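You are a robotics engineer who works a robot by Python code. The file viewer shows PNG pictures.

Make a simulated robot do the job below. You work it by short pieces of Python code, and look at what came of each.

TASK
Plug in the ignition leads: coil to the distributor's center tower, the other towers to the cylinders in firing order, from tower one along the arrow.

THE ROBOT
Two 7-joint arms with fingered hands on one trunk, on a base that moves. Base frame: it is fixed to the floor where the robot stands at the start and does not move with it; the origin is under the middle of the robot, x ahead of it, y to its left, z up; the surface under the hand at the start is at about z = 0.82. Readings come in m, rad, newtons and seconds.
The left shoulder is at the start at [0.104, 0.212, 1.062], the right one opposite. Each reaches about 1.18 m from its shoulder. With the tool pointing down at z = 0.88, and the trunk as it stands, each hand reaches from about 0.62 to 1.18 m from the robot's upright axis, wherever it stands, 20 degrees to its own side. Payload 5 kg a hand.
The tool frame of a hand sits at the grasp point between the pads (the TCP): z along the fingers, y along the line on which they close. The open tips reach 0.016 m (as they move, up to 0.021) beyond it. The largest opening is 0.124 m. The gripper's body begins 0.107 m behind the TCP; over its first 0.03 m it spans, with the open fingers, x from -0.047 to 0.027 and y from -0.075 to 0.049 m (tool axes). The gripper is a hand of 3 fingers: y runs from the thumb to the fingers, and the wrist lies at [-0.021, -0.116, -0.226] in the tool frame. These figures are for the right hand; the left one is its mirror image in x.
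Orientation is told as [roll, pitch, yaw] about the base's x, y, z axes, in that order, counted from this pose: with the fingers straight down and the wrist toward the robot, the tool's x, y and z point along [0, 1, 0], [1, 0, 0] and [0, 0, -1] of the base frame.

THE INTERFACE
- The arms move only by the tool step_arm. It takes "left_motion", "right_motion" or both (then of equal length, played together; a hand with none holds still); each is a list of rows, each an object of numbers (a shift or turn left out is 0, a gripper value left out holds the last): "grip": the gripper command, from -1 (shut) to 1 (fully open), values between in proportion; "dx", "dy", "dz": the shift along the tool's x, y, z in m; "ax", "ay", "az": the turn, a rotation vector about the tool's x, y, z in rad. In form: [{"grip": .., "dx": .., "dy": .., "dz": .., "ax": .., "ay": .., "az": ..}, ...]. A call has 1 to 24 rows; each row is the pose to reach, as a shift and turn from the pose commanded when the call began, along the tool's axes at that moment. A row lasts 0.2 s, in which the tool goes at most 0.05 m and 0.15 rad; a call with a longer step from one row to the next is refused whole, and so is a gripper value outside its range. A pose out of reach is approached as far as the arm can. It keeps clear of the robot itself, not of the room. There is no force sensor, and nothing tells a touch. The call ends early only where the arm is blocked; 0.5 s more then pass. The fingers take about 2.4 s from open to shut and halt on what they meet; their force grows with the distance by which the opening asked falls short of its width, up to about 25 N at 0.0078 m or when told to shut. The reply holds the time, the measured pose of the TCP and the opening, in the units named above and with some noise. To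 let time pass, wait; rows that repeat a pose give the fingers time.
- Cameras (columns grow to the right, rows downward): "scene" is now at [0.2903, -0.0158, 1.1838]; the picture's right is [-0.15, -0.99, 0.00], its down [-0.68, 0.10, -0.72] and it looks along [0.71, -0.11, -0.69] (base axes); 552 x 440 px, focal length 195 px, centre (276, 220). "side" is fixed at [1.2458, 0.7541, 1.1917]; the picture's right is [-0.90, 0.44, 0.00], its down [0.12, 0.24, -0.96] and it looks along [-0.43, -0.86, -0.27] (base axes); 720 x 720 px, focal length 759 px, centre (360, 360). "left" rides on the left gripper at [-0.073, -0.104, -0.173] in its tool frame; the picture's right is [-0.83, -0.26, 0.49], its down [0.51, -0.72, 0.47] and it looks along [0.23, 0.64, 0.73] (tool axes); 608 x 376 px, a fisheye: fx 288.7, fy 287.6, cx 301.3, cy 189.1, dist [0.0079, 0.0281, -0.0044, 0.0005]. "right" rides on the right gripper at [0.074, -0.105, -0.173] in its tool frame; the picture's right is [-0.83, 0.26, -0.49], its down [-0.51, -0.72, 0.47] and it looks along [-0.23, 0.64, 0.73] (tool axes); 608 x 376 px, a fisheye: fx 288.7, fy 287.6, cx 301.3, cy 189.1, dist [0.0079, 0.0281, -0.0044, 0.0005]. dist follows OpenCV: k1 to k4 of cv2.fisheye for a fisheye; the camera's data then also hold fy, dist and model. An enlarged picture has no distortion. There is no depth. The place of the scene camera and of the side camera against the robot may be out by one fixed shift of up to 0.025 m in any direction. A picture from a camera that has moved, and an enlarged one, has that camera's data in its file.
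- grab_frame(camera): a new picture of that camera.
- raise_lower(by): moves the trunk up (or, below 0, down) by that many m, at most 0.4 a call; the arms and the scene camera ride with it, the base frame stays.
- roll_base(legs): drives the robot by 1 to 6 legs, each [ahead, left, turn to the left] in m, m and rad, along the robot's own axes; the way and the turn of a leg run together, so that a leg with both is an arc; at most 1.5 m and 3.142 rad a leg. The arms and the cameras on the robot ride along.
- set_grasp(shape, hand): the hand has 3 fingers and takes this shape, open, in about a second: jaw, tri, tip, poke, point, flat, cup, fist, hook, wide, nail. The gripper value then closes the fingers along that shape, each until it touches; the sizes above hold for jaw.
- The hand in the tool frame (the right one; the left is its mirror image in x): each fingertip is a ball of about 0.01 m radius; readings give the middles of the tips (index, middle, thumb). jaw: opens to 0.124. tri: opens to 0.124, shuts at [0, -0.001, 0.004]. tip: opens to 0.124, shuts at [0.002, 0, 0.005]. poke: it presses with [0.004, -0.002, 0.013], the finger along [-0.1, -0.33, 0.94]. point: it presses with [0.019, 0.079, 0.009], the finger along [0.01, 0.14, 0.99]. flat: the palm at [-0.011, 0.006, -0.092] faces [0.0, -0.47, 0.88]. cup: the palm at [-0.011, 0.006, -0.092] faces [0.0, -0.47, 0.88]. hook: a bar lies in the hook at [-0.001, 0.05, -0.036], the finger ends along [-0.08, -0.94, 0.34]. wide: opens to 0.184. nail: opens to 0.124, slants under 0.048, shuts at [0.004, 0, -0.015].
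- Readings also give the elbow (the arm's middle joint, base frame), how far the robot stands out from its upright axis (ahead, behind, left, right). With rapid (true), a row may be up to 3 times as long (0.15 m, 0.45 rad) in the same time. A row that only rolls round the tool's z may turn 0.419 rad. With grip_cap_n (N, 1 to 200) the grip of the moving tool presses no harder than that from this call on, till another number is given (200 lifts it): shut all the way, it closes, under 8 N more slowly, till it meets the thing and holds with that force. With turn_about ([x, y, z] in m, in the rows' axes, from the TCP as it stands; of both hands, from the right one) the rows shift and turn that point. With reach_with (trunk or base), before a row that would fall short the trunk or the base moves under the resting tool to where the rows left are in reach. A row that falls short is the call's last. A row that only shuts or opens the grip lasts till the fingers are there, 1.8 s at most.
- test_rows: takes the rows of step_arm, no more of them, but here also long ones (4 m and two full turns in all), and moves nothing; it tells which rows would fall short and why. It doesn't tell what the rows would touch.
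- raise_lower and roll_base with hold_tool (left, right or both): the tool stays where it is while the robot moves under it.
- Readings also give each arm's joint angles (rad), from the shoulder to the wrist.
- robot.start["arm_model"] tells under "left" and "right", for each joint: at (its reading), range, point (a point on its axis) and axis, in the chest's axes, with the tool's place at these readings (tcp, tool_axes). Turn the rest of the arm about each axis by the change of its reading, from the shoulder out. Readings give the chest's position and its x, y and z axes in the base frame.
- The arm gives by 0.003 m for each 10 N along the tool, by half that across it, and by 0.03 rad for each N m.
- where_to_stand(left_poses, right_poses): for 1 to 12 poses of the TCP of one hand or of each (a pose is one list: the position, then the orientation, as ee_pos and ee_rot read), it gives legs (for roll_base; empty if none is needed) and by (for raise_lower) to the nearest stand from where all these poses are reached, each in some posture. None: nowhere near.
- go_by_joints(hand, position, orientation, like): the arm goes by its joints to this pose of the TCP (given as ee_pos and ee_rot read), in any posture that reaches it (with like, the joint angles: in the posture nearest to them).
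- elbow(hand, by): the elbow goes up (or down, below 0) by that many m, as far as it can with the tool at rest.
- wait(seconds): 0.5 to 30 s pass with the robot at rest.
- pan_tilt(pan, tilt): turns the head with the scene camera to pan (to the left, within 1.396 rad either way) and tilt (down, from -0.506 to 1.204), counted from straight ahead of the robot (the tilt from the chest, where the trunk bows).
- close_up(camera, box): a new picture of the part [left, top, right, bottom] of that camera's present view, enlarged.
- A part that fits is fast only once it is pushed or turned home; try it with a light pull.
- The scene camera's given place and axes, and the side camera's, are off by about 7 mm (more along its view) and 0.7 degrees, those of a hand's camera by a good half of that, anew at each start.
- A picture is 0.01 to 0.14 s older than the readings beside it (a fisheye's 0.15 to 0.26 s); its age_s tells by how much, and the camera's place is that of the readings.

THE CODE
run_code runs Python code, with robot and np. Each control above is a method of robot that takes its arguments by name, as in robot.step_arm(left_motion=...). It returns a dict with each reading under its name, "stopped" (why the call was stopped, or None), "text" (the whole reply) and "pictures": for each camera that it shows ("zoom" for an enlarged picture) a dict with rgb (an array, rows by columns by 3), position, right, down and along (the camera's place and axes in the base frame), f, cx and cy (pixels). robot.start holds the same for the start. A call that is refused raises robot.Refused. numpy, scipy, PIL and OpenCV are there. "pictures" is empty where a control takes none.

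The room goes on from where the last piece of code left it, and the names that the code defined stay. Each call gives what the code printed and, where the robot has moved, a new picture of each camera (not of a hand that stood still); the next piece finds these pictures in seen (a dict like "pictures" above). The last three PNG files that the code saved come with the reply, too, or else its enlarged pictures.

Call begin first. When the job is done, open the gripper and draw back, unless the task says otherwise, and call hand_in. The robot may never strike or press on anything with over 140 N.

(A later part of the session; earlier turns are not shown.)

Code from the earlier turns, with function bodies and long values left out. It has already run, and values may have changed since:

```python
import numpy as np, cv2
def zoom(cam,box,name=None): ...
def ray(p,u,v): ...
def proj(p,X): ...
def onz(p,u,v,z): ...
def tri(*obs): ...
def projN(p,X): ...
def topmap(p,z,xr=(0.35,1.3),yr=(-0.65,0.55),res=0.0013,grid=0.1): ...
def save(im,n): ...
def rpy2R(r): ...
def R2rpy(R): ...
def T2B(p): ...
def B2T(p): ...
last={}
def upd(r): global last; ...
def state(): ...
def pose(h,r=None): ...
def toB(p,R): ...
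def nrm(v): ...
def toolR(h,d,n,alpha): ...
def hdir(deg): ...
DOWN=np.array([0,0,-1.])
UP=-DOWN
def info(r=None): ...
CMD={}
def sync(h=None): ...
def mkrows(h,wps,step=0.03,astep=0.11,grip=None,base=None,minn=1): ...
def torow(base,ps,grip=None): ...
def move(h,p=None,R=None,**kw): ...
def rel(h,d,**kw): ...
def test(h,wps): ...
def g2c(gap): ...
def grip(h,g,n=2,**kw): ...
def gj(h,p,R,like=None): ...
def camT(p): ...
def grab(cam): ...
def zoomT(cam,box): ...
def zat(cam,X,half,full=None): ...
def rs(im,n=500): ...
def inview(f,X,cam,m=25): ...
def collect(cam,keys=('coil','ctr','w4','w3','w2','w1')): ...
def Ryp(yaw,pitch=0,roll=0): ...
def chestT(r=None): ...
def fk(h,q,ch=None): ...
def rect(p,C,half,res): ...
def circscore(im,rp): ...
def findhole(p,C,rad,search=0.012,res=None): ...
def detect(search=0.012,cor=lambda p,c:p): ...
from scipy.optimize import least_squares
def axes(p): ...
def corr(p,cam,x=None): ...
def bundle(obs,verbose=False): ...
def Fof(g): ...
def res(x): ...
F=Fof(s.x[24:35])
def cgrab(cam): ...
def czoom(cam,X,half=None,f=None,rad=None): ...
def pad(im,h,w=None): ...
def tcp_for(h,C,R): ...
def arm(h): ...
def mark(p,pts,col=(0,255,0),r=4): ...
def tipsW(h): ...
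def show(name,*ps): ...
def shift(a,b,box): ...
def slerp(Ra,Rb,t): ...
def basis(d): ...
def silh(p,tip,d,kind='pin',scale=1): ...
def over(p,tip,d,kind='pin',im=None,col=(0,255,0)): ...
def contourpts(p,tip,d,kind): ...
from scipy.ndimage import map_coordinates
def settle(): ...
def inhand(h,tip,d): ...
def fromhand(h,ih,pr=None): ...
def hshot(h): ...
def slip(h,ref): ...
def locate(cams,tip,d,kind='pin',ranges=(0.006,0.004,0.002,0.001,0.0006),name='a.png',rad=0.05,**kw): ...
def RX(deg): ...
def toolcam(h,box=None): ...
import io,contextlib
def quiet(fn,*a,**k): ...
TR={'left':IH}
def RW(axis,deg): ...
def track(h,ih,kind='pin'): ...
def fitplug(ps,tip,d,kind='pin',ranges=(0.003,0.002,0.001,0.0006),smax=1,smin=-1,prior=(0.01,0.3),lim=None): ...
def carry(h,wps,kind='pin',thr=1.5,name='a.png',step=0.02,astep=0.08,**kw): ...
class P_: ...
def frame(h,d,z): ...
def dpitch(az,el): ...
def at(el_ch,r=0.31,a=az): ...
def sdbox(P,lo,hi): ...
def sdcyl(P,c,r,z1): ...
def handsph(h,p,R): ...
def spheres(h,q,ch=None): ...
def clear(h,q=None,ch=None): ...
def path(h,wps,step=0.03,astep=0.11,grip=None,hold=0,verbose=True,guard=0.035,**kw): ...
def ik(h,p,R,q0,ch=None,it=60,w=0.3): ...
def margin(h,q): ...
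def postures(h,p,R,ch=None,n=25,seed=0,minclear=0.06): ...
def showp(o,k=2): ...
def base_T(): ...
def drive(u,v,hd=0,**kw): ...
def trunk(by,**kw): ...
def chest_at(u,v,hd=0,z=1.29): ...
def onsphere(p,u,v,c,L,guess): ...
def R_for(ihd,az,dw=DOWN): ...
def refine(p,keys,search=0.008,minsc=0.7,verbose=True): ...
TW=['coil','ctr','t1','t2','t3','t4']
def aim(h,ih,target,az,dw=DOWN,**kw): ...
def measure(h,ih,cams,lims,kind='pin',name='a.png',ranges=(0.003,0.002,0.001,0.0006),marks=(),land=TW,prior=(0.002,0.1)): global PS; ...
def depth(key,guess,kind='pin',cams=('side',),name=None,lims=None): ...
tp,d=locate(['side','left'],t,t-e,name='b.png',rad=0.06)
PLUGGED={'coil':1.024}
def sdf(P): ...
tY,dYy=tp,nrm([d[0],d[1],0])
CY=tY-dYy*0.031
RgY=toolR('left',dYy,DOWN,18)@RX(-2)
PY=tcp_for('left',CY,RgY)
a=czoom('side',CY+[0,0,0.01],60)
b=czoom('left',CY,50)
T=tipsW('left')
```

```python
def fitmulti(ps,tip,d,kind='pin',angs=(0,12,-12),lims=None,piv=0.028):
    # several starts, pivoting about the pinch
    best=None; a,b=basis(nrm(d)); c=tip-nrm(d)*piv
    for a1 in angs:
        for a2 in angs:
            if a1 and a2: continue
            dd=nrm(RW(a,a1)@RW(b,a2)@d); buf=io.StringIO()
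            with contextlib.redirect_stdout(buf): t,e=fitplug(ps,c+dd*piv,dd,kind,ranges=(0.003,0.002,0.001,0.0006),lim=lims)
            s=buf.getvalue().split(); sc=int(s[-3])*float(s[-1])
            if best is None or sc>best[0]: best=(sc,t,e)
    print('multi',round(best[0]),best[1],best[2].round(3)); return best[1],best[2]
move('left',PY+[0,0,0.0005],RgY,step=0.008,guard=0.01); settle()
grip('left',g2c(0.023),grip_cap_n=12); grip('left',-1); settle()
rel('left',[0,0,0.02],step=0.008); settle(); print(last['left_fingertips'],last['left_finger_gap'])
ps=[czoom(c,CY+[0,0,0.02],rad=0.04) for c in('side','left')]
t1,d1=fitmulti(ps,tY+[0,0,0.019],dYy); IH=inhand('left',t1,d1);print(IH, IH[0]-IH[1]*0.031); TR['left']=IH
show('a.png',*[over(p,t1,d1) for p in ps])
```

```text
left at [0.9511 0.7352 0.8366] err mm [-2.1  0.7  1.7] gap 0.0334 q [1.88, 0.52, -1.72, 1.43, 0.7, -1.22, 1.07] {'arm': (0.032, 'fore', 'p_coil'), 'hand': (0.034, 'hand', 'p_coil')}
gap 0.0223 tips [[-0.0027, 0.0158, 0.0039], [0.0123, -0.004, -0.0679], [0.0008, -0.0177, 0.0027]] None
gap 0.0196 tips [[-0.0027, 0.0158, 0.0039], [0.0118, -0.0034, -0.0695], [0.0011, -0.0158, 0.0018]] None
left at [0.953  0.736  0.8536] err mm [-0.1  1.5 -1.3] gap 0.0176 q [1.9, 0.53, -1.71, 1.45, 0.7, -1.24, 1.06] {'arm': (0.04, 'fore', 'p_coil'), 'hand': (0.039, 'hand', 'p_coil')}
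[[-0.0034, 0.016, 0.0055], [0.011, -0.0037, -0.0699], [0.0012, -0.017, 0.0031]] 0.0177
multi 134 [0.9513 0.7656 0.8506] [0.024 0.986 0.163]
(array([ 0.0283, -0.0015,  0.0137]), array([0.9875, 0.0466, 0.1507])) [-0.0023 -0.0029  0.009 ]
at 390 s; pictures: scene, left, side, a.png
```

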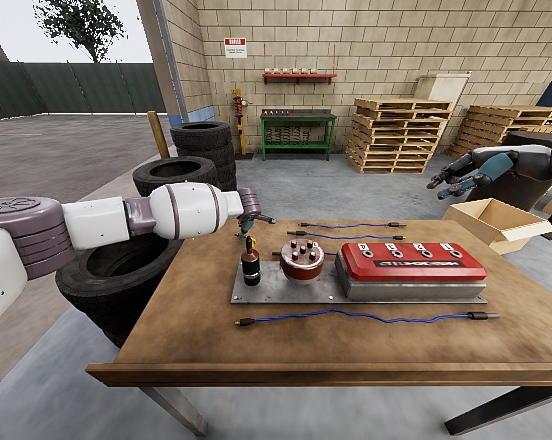

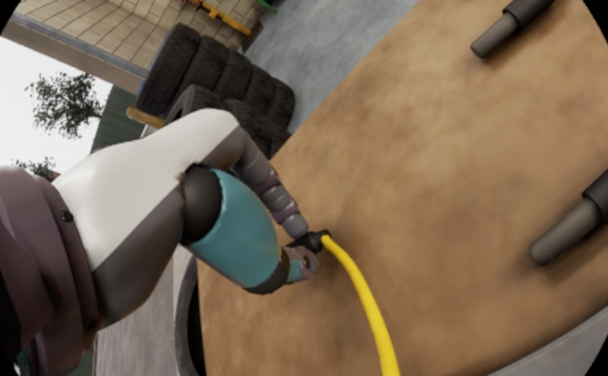

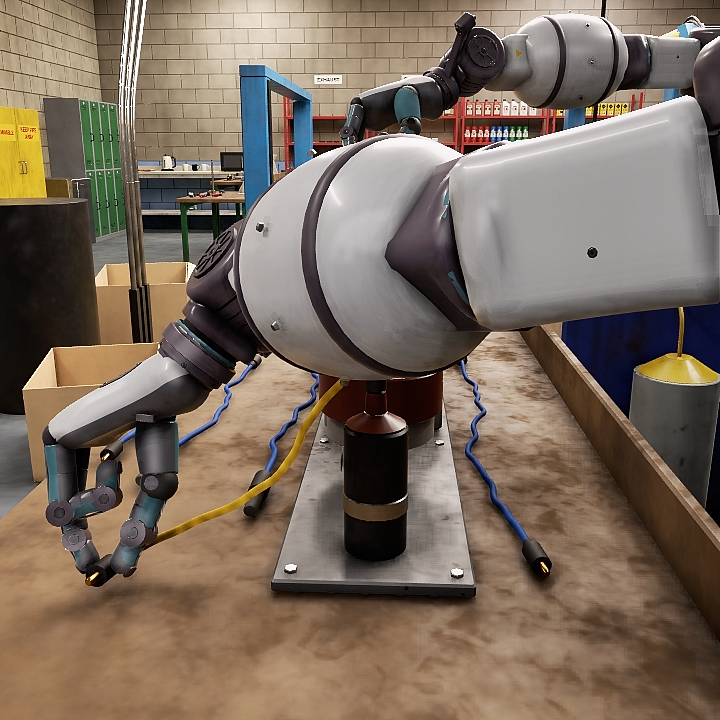

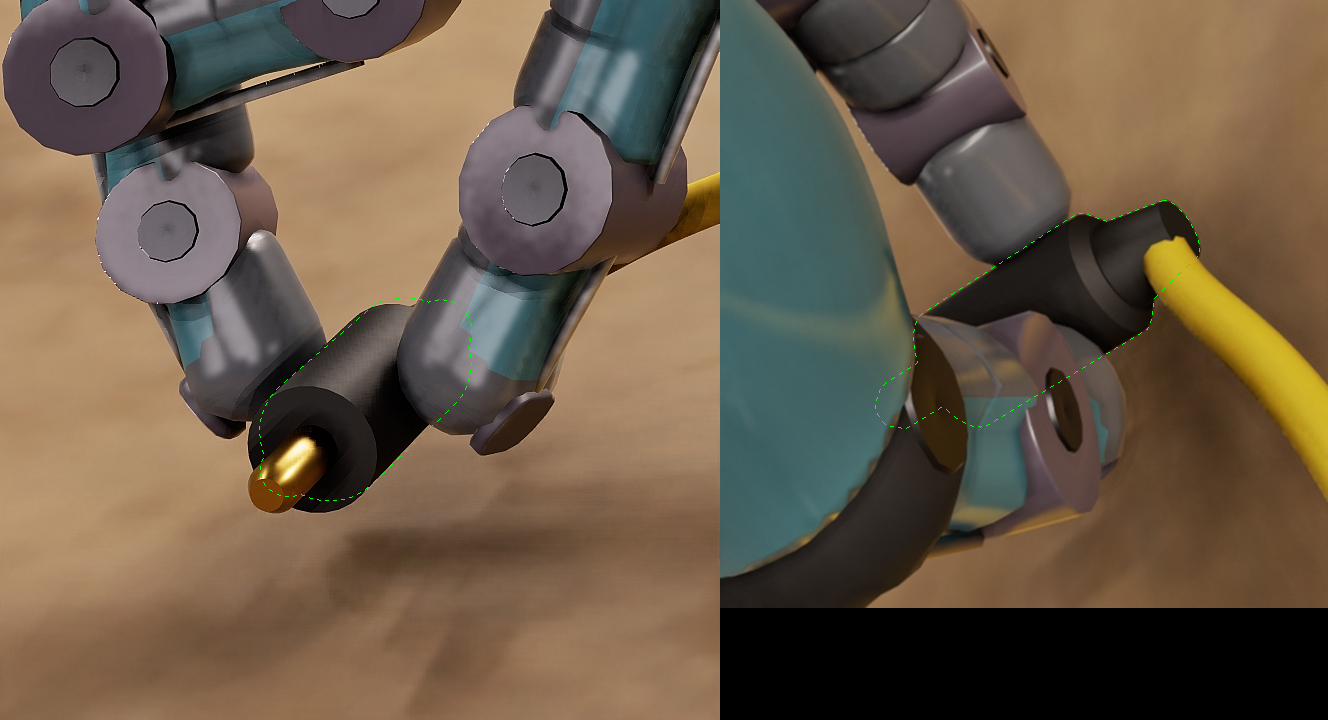

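```python
def fitplug(ps,tip,d,kind='pin',ranges=(0.003,0.002,0.001,0.0006),smax=1,smin=-1,prior=(0.01,0.3),lim=None,soft=0.001):
    tip=np.array(tip,float);d=nrm(d); tip0,d0=tip.copy(),d.copy()
    ims=[cv2.GaussianBlur(np.sqrt(p['rgb'].astype(np.float32)+4),(0,0),0.9) for p in ps]
    sf=[i for i,p in enumerate(ps) if p.get('cam') in('left','right') and len(ps)>1 and not p.get('ref')]
    for i in sf: ps[i].setdefault('pos0',ps[i]['position'].copy()); ps[i]['position']=ps[i]['pos0'].copy()
    off=np.zeros((len(sf),2))
    for rg in ranges:
        M=[]
        for pi,(p,im) in enumerate(zip(ps,ims)):
            mm=((tip-p['position'])@p['along'])/p['f']; K=max(3,rg/mm); t=np.arange(-K,K+0.01,0.5)
            lo,hi=(smin,smax) if lim is None or lim[pi] is None else lim[pi]; rows=[]
            for s,r,n,g in contourpts(p,tip,d,kind):
                if s>hi or s<lo: continue
                uv=proj(p,tip-d*s+n*r)-0.5; xy=uv+t[:,None]*g
                v=np.stack([map_coordinates(im[...,c],[xy[:,1],xy[:,0]],order=1,mode='nearest') for c in range(3)],1)
                e=np.linalg.norm(np.gradient(v,axis=0),axis=1); k=(e*np.exp(-(t/K)**2*0.7)).argmax()
                if 0<k<len(t)-1 and e[k]>0.12: rows.append(np.r_[s,n*r,g,xy[k],min(1,e[k]/0.5)])
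            M.append((p,np.array(rows).reshape(-1,9),mm))
        a,b=basis(d); n_=sum(len(m[1]) for m in M)
        def res(x):
            dd=nrm(d+x[3]*a+x[4]*b); tp=tip+x[:3]; out=[]
            for pi,(p,A,mm) in enumerate(M):
                if not len(A): continue
                X=tp-A[:,:1]*dd+A[:,1:4]
                if pi in sf: o=x[5+2*sf.index(pi):][:2]; X=X-o[0]*p['right']-o[1]*p['down']
                out.append(A[:,8]*((projN(p,X)-0.5-A[:,6:8])*A[:,4:6]).sum(1)*mm*1000)
            return np.concatenate(out+[(tp-tip0)/prior[0]*0.3,(dd-d0)/prior[1]*0.3,(off.ravel()+x[5:])/soft*0.3])
        def loss(z):
            rho=np.empty((3,len(z))); rho[0]=np.log1p(z);rho[1]=1/(1+z);rho[2]=-1/(1+z)**2
            rho[0,n_:]=z[n_:];rho[1,n_:]=1;rho[2,n_:]=0; return rho
        s_=least_squares(res,np.zeros(5+2*len(sf)),loss=loss,f_scale=max(0.15,rg*150),x_scale=[.001]*3+[.03]*2+[.001]*(2*len(sf)))
        tip=tip+s_.x[:3]; d=nrm(d+s_.x[3]*a+s_.x[4]*b); off=off+s_.x[5:].reshape(-1,2)
        for j,i in enumerate(sf): ps[i]['position']=ps[i]['pos0']+off[j,0]*ps[i]['right']+off[j,1]*ps[i]['down']
    r=np.abs(s_.fun[:n_]); print('fit tip',tip,'d',d.round(3),'off',(off.ravel()*1000).round(1),'n',len(r),'inl',(r<0.25).mean().round(2) if len(r) else 0)
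    return tip,d
def fitmulti(ps,tip,d,kind='pin',angs=(0,12,-12),lims=None,piv=0.028,shifts=()):
    best=None; d=nrm(d); a,b=basis(d); c=tip-d*piv; st=[(c,d)]
    for g in angs:
        if g: st+=[(c,RW(a,g)@d),(c,RW(b,g)@d)]
    for s in shifts: st+=[(c+s*a,d),(c-s*a,d),(c+s*b,d),(c-s*b,d)]
    for cc,dd in st:
        buf=io.StringIO()
        with contextlib.redirect_stdout(buf): t,e=fitplug(ps,cc+dd*piv,dd,kind,ranges=(0.003,0.002,0.001,0.0006),lim=lims)
        s=buf.getvalue().split(); sc=int(s[-3])*float(s[-1])
        if best is None or sc>best[0]: best=(sc,t,e,[p['position'].copy() for p in ps],buf.getvalue())
    for p,q in zip(ps,best[3]): p['position']=q
    print('multi',best[4],end=''); return best[1],best[2]
t0=onsphere(ps[0],267,495,t1-d1*0.054,0.054,t1); dd=nrm(t0-(t1-d1*0.054))
t1,d1=fitmulti(ps,t0,dd,shifts=(0.002,)); IH=inhand('left',t1,d1);print(IH, IH[0]-IH[1]*0.031); TR['left']=IH
show('a.png',*[over(p,t1,d1) for p in ps])
```

```text
multi fit tip [0.9531 0.7664 0.8485] d [0.038 0.991 0.125] off [-0.3 -0.6] n 185 inl 0.96
(array([0.0283, 0.0003, 0.016 ]), array([0.9802, 0.0593, 0.189 ])) [-0.002  -0.0015  0.0101]
at 390 s; pictures: a.png
```

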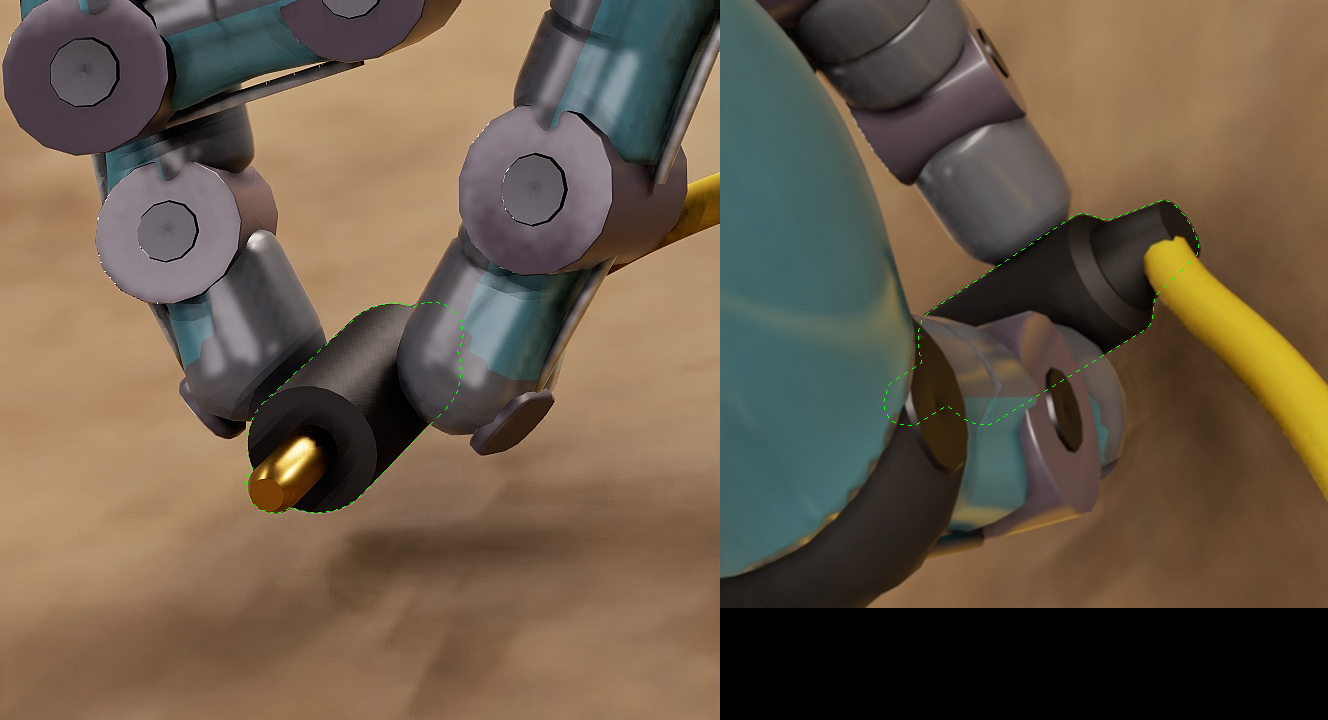

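```python
C2=np.array([0.895,0.80,0.830]); R2=RW(UP,-70)@RgY
P2=tcp_for('left',C2,R2)
print(test('left',[(P2+[0,0,0.015],R2),(tcp_for('left',C2,toolR('left',hdir(20),DOWN,45)),toolR('left',hdir(20),DOWN,45))]))
path('left',[((CMD['left'][0]+P2)/2+[0,0,0.006],slerp(RgY,R2,0.5)),(P2+[0,0,0.012],R2)],step=0.015,astep=0.08)
move('left',P2+[0,0,0.003],R2,step=0.006); settle()
grip('left',g2c(0.034)); settle()
rel('left',[0,0,0.03],step=0.01); settle()
```

```text
every row is in reach
left fingertips at the last pose, as now bent (base frame): [[1.169, 0.241, 0.827], [1.131, 0.266, 0.89], [1.176, 0.272, 0.831]]
left at [0.8939 0.8007 0.846 ] err mm [-1.3  1.6 -0.4] gap 0.0135 q [1.94, 0.86, -1.8, 1.53, 1.71, -0.54, -0.76] {'arm': (0.198, 'fore', 'p_coil'), 'hand': (0.054, 'hand', 'table')}
left at [0.8965 0.8001 0.8407] err mm [1.3 1.  3.3] gap 0.0135 q [1.93, 0.85, -1.8, 1.52, 1.71, -0.53, -0.77] {'arm': (0.196, 'fore', 'p_coil'), 'hand': (0.049, 'hand', 'table')}
gap 0.0342 tips [[-0.0009, 0.0272, 0.0048], [0.0125, -0.004, -0.0571], [0.0005, -0.0288, 0.0042]] None
left at [0.8951 0.8    0.8671] err mm [-0.1  0.9 -0.3] gap 0.034 q [1.97, 0.86, -1.8, 1.54, 1.71, -0.56, -0.74] {'arm': (0.202, 'fore', 'p_coil'), 'hand': (0.075, 'hand', 'table')}
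at 403 s; pictures: scene, left, side
```

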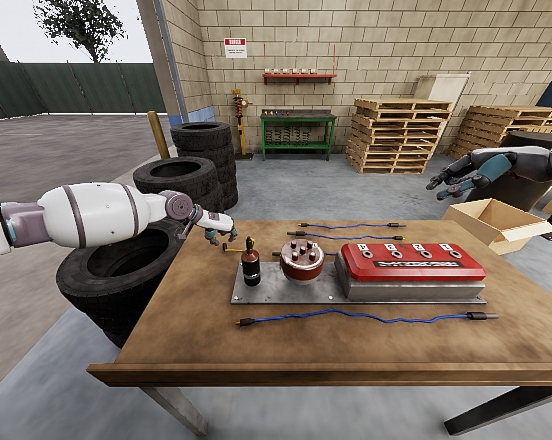

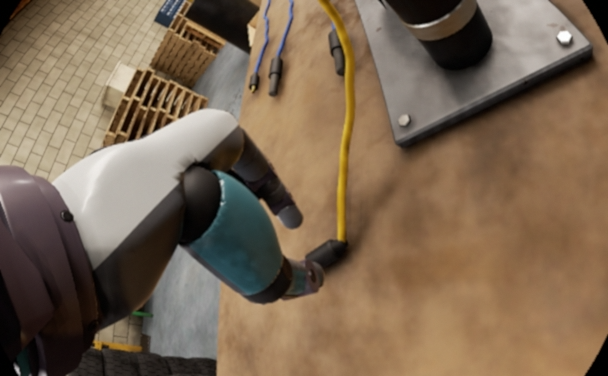

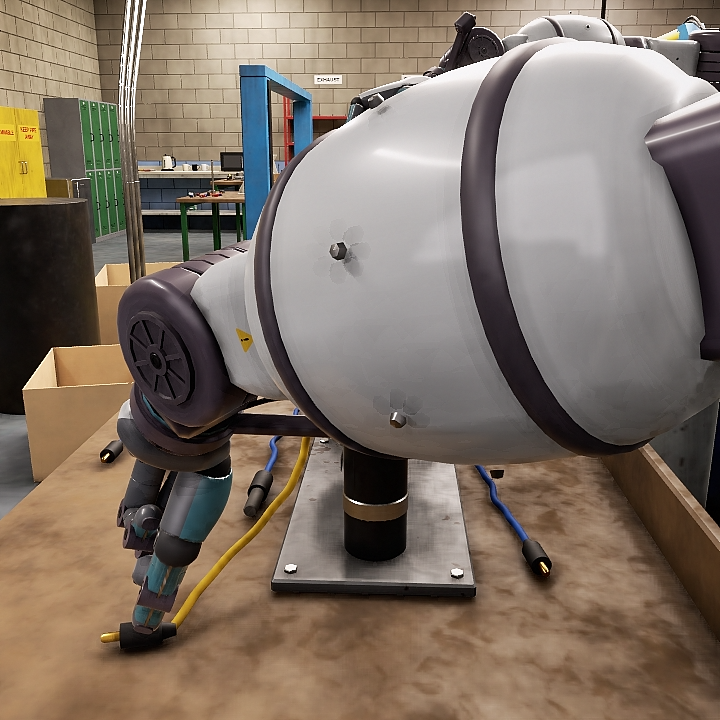

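```python
fs=cgrab('side'); t=onz(fs,101,638,0.830); e=onz(fs,176,630,0.830)
tp,d=locate(['side','left'],t,t-e,name=None,rad=0.04)
dY=nrm([d[0],d[1],0]); CY=np.array([tp[0],tp[1],0.830])-dY*0.030
RgY=toolR('left',dY,DOWN,45)@RX(-2); PY=tcp_for('left',CY,RgY)
move('left',PY+[0,0,0.03],RgY,step=0.015); move('left',PY+[0,0,0.002],RgY,step=0.008); settle()
ps=[czoom(c,CY,rad=0.04) for c in('side','left')]; tp2,d2=fitplug(ps,tp,d); T=tipsW('left'); print(T,CY)
grip('left',g2c(0.024)); move('left',PY+[0,0,-0.0005],RgY); grip('left',-1); settle()
rel('left',[0,0,0.02],step=0.008); settle(); print(last['left_fingertips'],last['left_finger_gap'])
ps=[czoom(c,CY+[0,0,0.02],rad=0.04) for c in('side','left')]
t1,d1=fitmulti(ps,tp+[0,0,0.019],dY,shifts=(0.002,)); IH=inhand('left',t1,d1);print(IH, IH[0]-IH[1]*0.030); TR['left']=IH
show('a.png',*[over(p,t1,d1) for p in ps])
```

```text
fit tip [0.9283 0.8095 0.8303] d [0.964 0.267 0.003] off [-1.  -0.4] n 230 inl 0.97
left at [0.8971 0.8012 0.8634] err mm [-0.4  1.1 -0.4] gap 0.034 q [1.83, 0.96, -1.72, 1.74, 0.8, -0.36, -0.33] {'arm': (0.144, 'fore', 'lip'), 'hand': (0.058, 'hand', 'table')}
left at [0.8968 0.8019 0.8362] err mm [-0.8  1.8  0.4] gap 0.0339 q [1.77, 0.94, -1.7, 1.71, 0.75, -0.33, -0.31] {'arm': (0.125, 'fore', 'lip'), 'hand': (0.032, 'hand', 'table')}
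fit tip [0.9281 0.8094 0.8302] d [ 0.967  0.256 -0.005] off [-0.5  0. ] n 190 inl 0.91
[array([0.9057, 0.7761, 0.8324]), array([0.8647, 0.7991, 0.885 ]), array([0.8928, 0.8292, 0.8329])] [0.8994 0.8015 0.83  ]
gap 0.025 tips [[-0.0027, 0.0181, 0.0042], [0.0128, -0.004, -0.0658], [-0.0007, -0.0187, 0.0035]] None
left at [0.8965 0.8016 0.8356] err mm [-1.1  1.5  2.3] gap 0.0215 q [1.76, 0.94, -1.69, 1.71, 0.74, -0.33, -0.31] {'arm': (0.123, 'fore', 'lip'), 'hand': (0.031, 'hand', 'table')}
gap 0.0111 tips [[-0.0014, 0.0166, 0.0054], [0.0131, -0.0038, -0.0574], [0.0, -0.0187, 0.0037]] None
left at [0.8968 0.8011 0.8521] err mm [-0.8  1.  -1.2] gap 0.0129 q [1.82, 0.95, -1.73, 1.73, 0.77, -0.34, -0.31] {'arm': (0.137, 'fore', 'lip'), 'hand': (0.047, 'hand', 'table')}
[[-0.0033, 0.0159, 0.0054], [0.0116, -0.0031, -0.0712], [0.0, -0.0163, 0.004]] 0.0133
multi fit tip [0.9291 0.8081 0.8461] d [ 0.981  0.195 -0.004] off [-1.  -1.5] n 178 inl 0.92
(array([ 0.0179, -0.0003,  0.0281]), array([0.7021, 0.0492, 0.7103])) [-0.0032 -0.0018  0.0068]
at 411 s; pictures: scene, left, side, a.png
```

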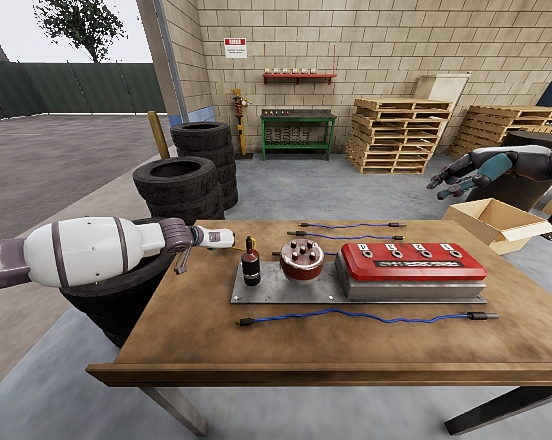

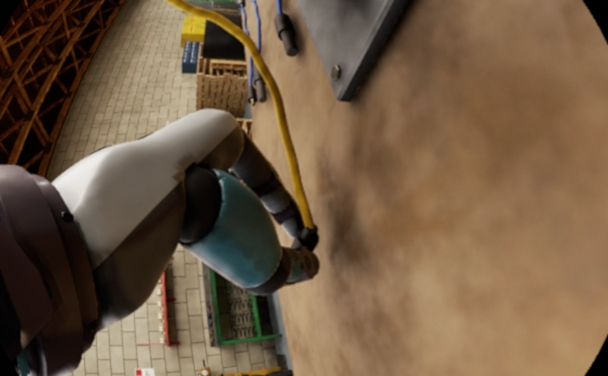

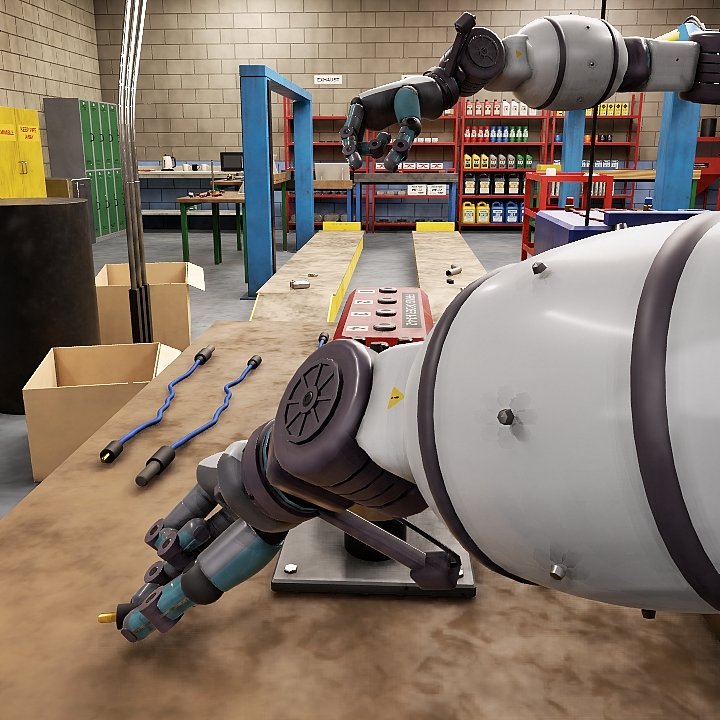

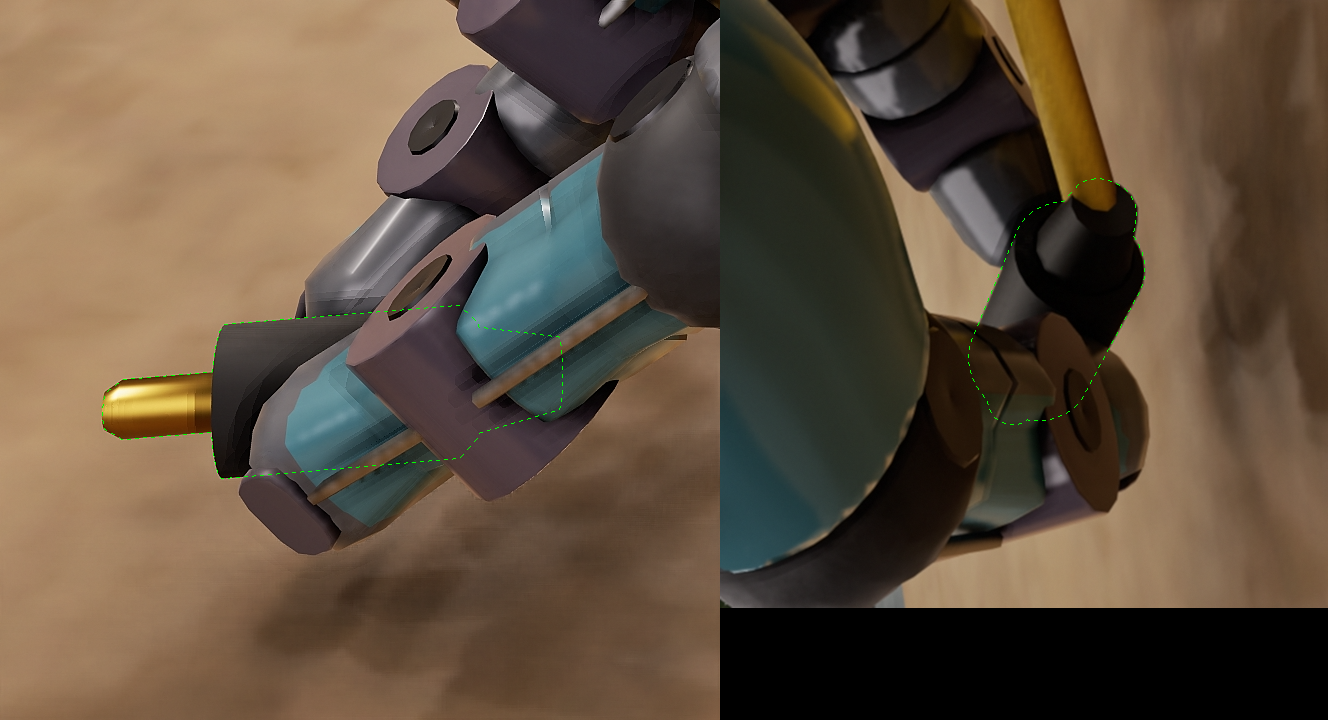

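```python
Ra=CMD['left'][1].copy(); Rb=R_for(IH[1],-75)
Wp=[([0.915,0.79,0.92],Ra),([0.925,0.76,1.0],slerp(Ra,Rb,0.2)),([0.92,0.72,1.05],slerp(Ra,Rb,0.5)),([0.90,0.66,1.07],slerp(Ra,Rb,0.8)),([0.88,0.60,1.07],Rb)]
for p,R in Wp:
    S=handsph('left',np.array(p),R); P=np.array([s[0] for s in S]); r=np.array([s[1] for s in S]); print(min((v-r).min().round(3) for k,v in sdf(P).items()),np.linalg.norm(np.array(p)+R@(IH[0]-IH[1]*0.05)-[0.7315,0.667,1.017]).round(3))
print(test('left',Wp))
ok=carry('left',Wp,thr=2.5); print(clear('left'),last['left_joint angles'])
```

```text
0.088 0.23
0.105 0.197
0.138 0.185
0.132 0.178
0.11 0.181
every row is in reach
left fingertips at the last pose, as now bent (base frame): [[1.075, 0.08, 1.066], [1.072, 0.146, 1.11], [1.043, 0.091, 1.066]]
[0.915 0.79  0.92 ] gap 0.0124 tail [-0.3 -0.4] tips [[-2, 16, 5], [12, -3, -70], [0, -16, 4]] elb [0.43 1.16 1.21] wr [0.74 0.87 1.09]
[0.925 0.76  1.   ] gap 0.0124 tail [-0.3 -0.4] tips [[-2, 16, 5], [12, -3, -70], [0, -16, 4]] elb [0.44 1.15 1.22] wr [0.76 0.85 1.17]
[0.92 0.72 1.05] gap 0.0123 tail [-0.1 -0.2] tips [[-2, 16, 5], [12, -3, -70], [0, -18, 2]] elb [0.45 1.14 1.21] wr [0.77 0.83 1.22]
[0.9  0.66 1.07] gap 0.0115 tail [ 0.4 -0.2] tips [[-2, 16, 5], [12, -3, -70], [0, -18, 4]] elb [0.46 1.12 1.18] wr [0.75 0.79 1.23]
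[0.88 0.6  1.07] gap 0.0124 tail [ 0.6 -0.5] tips [[-2, 16, 5], [12, -3, -70], [0, -18, 3]] elb [0.48 1.09 1.15] wr [0.72 0.73 1.22]
{'arm': (0.16, 'fore', 'p_coil'), 'hand': (0.109, 'hand', 'p_coil')} [1.77, 0.752, -1.258, 1.866, 0.845, -0.988, 1.784]
at 423 s; pictures: scene, left, side, a.png
```

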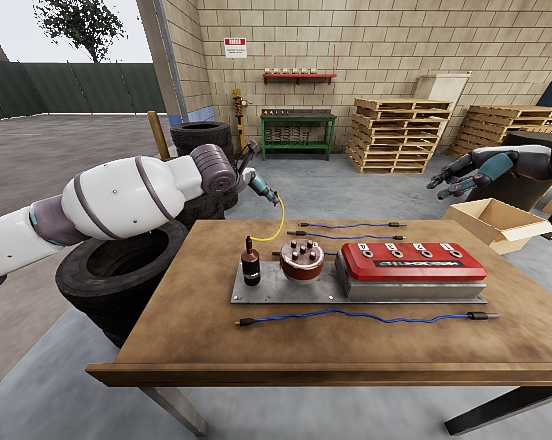

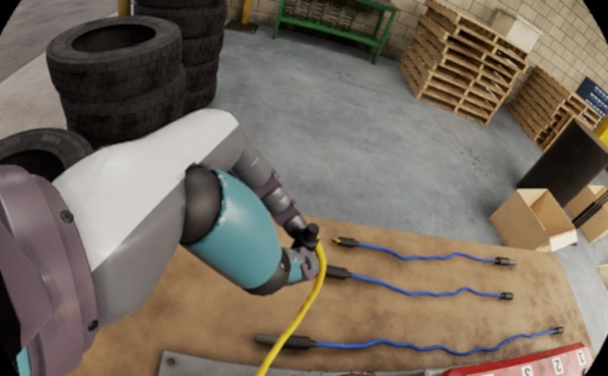

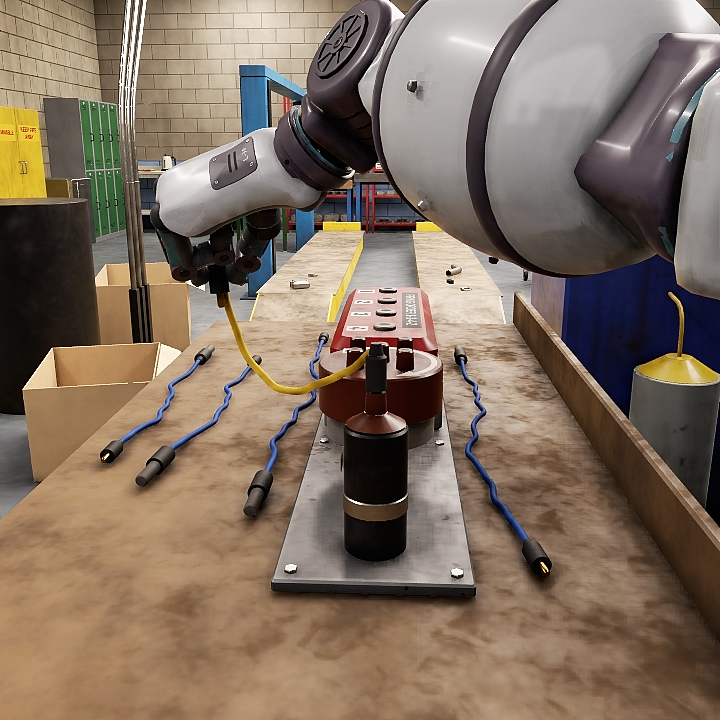

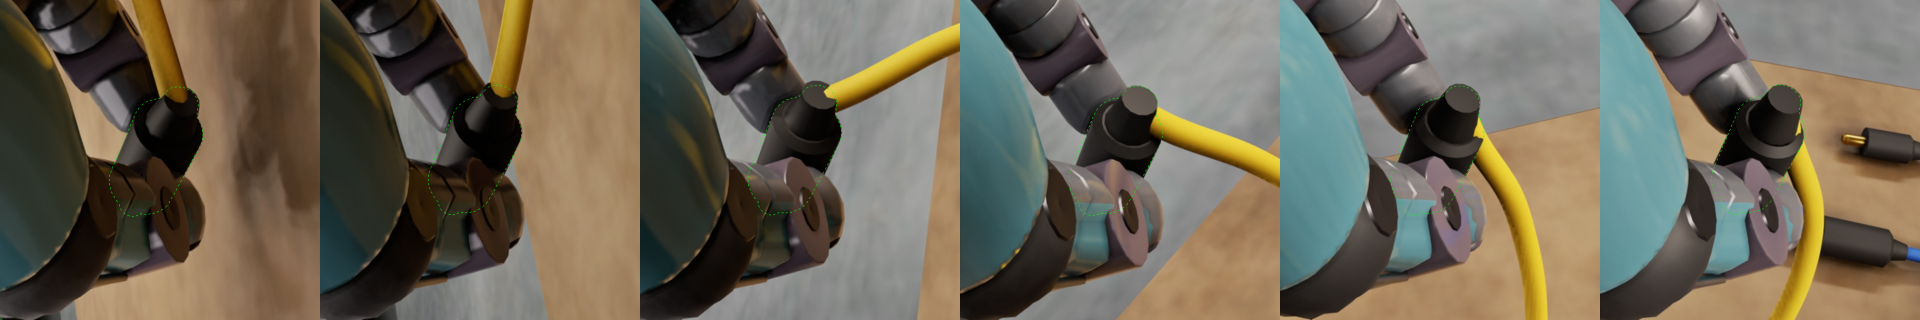

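```python
for az in (-15,-35,-55):
    R=R_for(IH[1],az); p=F['ctr']+[0,0,0.005]-R@IH[0]
    print(az,test('left',[(p+[0.1,0.05,0.05],R),(p,R)]).split('\n')[0])
    for st in [(0.05,0.58,0,1.25),(-0.05,0.4,0,1.25),(-0.1,0.3,0,1.25)]:
        q,e=ik('left',p,R,last['left_joint angles'],chest_at(*st)); print('   ',st,q.round(2),round(e,4),clear('left',q,chest_at(*st)))
```

```text
-15 every row is in reach
    (0.05, 0.58, 0, 1.25) [ 1.85  0.26 -1.56  2.04  0.6  -2.01  3.  ] 0.0677 {'arm': (0.145, 'fore', 'p_coil'), 'hand': (0.043, 'hand', 'dist')}
    (-0.05, 0.4, 0, 1.25) [ 1.63  0.61 -1.27  2.03  0.35 -1.97  2.69] 0.0 {'arm': (0.118, 'upper', 'lip'), 'hand': (0.057, 'hand', 'dist')}
    (-0.1, 0.3, 0, 1.25) [ 1.64  0.77 -1.24  1.96  0.39 -1.77  2.59] 0.0001 {'arm': (0.164, 'fore', 'lip'), 'hand': (0.057, 'hand', 'dist')}
-35 every row is in reach
    (0.05, 0.58, 0, 1.25) [ 1.63  0.4  -1.35  2.17  0.32 -2.    2.64] 0.0 {'arm': (0.102, 'upper', 'lip'), 'hand': (0.057, 'hand', 'dist')}
    (-0.05, 0.4, 0, 1.25) [ 1.64  0.78 -1.27  2.11  0.41 -1.61  2.47] 0.0 {'arm': (0.15, 'upper', 'lip'), 'hand': (0.057, 'hand', 'dist')}
    (-0.1, 0.3, 0, 1.25) [ 1.63  0.92 -1.24  2.    0.47 -1.39  2.36] 0.0 {'arm': (0.173, 'fore', 'lip'), 'hand': (0.057, 'hand', 'dist')}
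-55 every row is in reach
    (0.05, 0.58, 0, 1.25) [ 1.65  0.57 -1.34  2.23  0.39 -1.62  2.42] 0.0 {'arm': (0.122, 'upper', 'lip'), 'hand': (0.057, 'hand', 'dist')}
    (-0.05, 0.4, 0, 1.25) [ 1.64  0.91 -1.26  2.09  0.54 -1.21  2.19] 0.0 {'arm': (0.17, 'fore', 'lip'), 'hand': (0.057, 'hand', 'dist')}
    (-0.1, 0.3, 0, 1.25) [ 1.64  1.02 -1.23  1.94  0.67 -1.    2.02] 0.0 {'arm': (0.18, 'fore', 'lip'), 'hand': (0.057, 'hand', 'dist')}
at 423 s; pictures: scene, side
```

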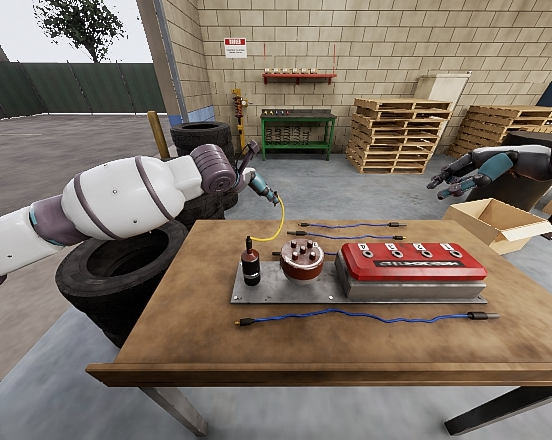

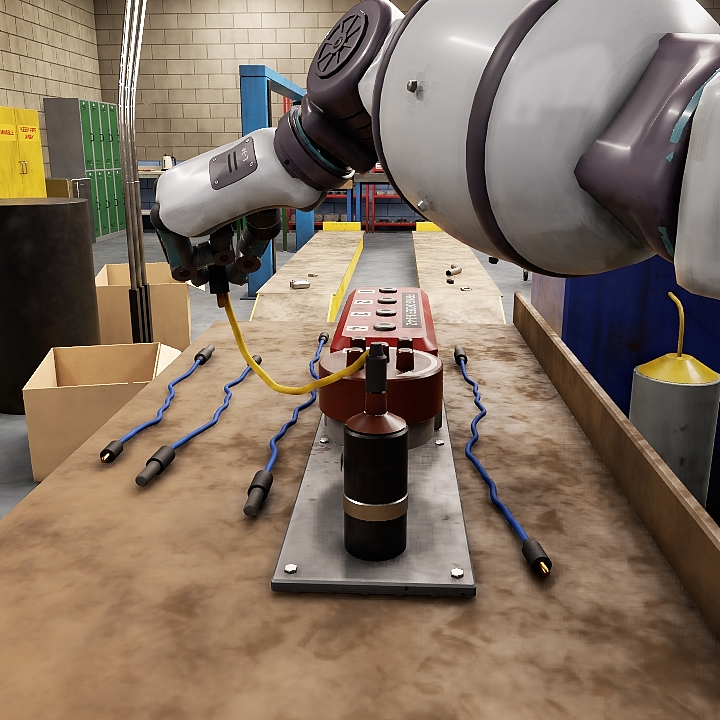

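```python
c0=CMD['left']
drive(-0.05,0.35,hold_tool='left'); print(c0[0],CMD['left'][0],last['left_finger_gap'])
Rc=R_for(IH[1],-25); Pc=F['ctr']+[0,0,0.02]-Rc@IH[0]
ok=carry('left',[([0.84,0.55,1.08],R_for(IH[1],-45)),([0.79,0.52,1.07],Rc),(Pc+[0.01,0,0.02],Rc)],thr=2.5)
robot.pan_tilt(pan=0.2,tilt=0.55)
```

```text
base (array([-0.0512,  0.3527]), 0.0020000000000000018) None
[0.88 0.6  1.07] [0.8802 0.5949 1.0677] 0.0113
[0.84 0.55 1.08] gap 0.0141 tail [0.5 0.8] tips [[-3, 17, 5], [12, -3, -70], [0, -18, 3]] elb [0.34 0.91 1.16] wr [0.64 0.59 1.23]
[0.79 0.52 1.07] gap 0.0122 tail [1.1 1.4] tips [[-2, 16, 5], [12, -4, -70], [0, -17, 4]] elb [0.38 0.87 1.15] wr [0.59 0.49 1.22]
[0.737 0.513 1.054] gap 0.0125 tail [0.8 1.7] tips [[-3, 15, 6], [12, -4, -70], [0, -17, 4]] elb [0.36 0.88 1.14] wr [0.54 0.48 1.2 ]
at 436 s; pictures: scene, right, left, side, a.png
```

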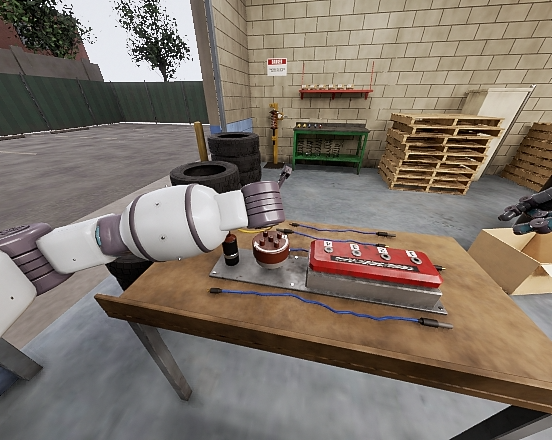

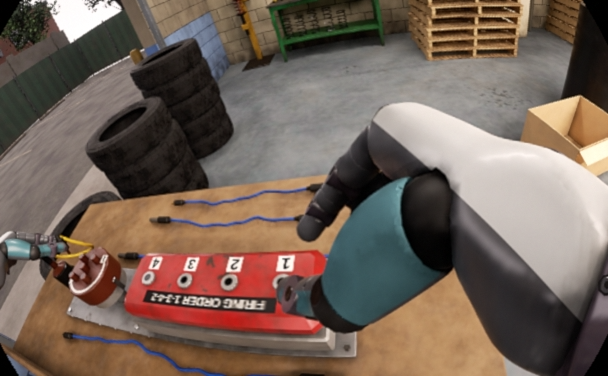

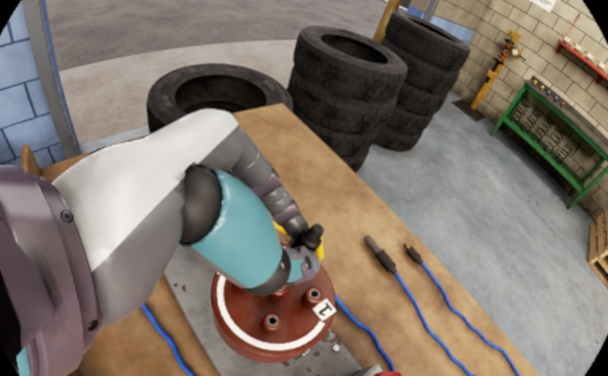

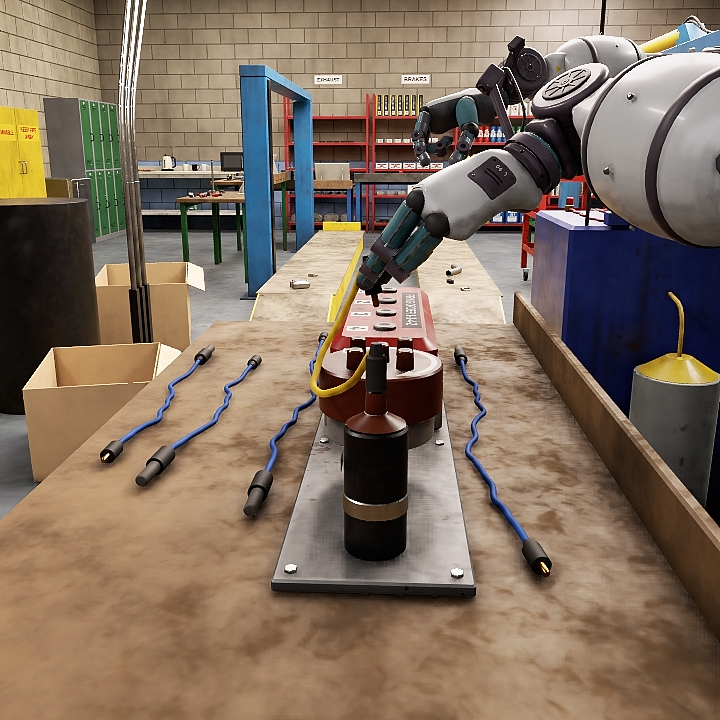

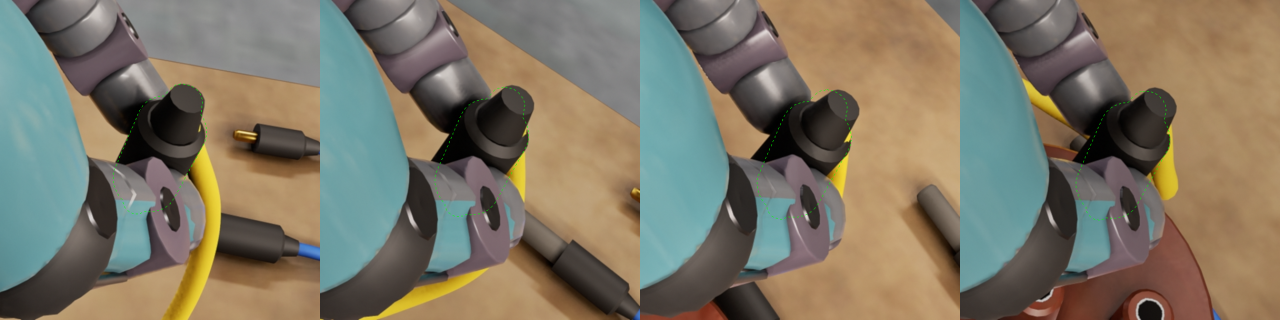

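```python
Ro=toolR('right',DOWN,hdir(80),15); Po=np.array([0.78,0.31,1.08])
print(test('right',[(Po+[0,-0.1,0.05],Ro),(Po,Ro)]).split('\n')[0])
path('right',[(Po+[0,-0.12,0.06],Ro),(Po,Ro)]); settle()
IH=(TR['left'][0],IH[1])
t0,d0=fromhand('left',IH); cen=t0-d0*0.02
ps=[czoom('side',cen,rad=0.05),czoom('left',cen,rad=0.05),refine(czoom('right',cen-[0,0,0.02],rad=0.07),TW)]
ps[2]['ref']=True
show('a.png',*[over(p,t0,d0,im=mark(p,[F['ctr']])) for p in ps])
```

```text
every row is in reach
right at [0.7805 0.3114 1.08  ] err mm [0.5 1.4 0. ] gap 0.0278 q [-0.9, 2.3, 1.02, 1.83, -0.72, -0.29, -2.48] {'arm': (0.141, 'fore', 'cover'), 'hand': (0.11, 'hand', 'cover')}
refine right ['ctr', 't1', 't4'] shift mm 1.0
at 441 s; pictures: scene, right, side, a.png
```

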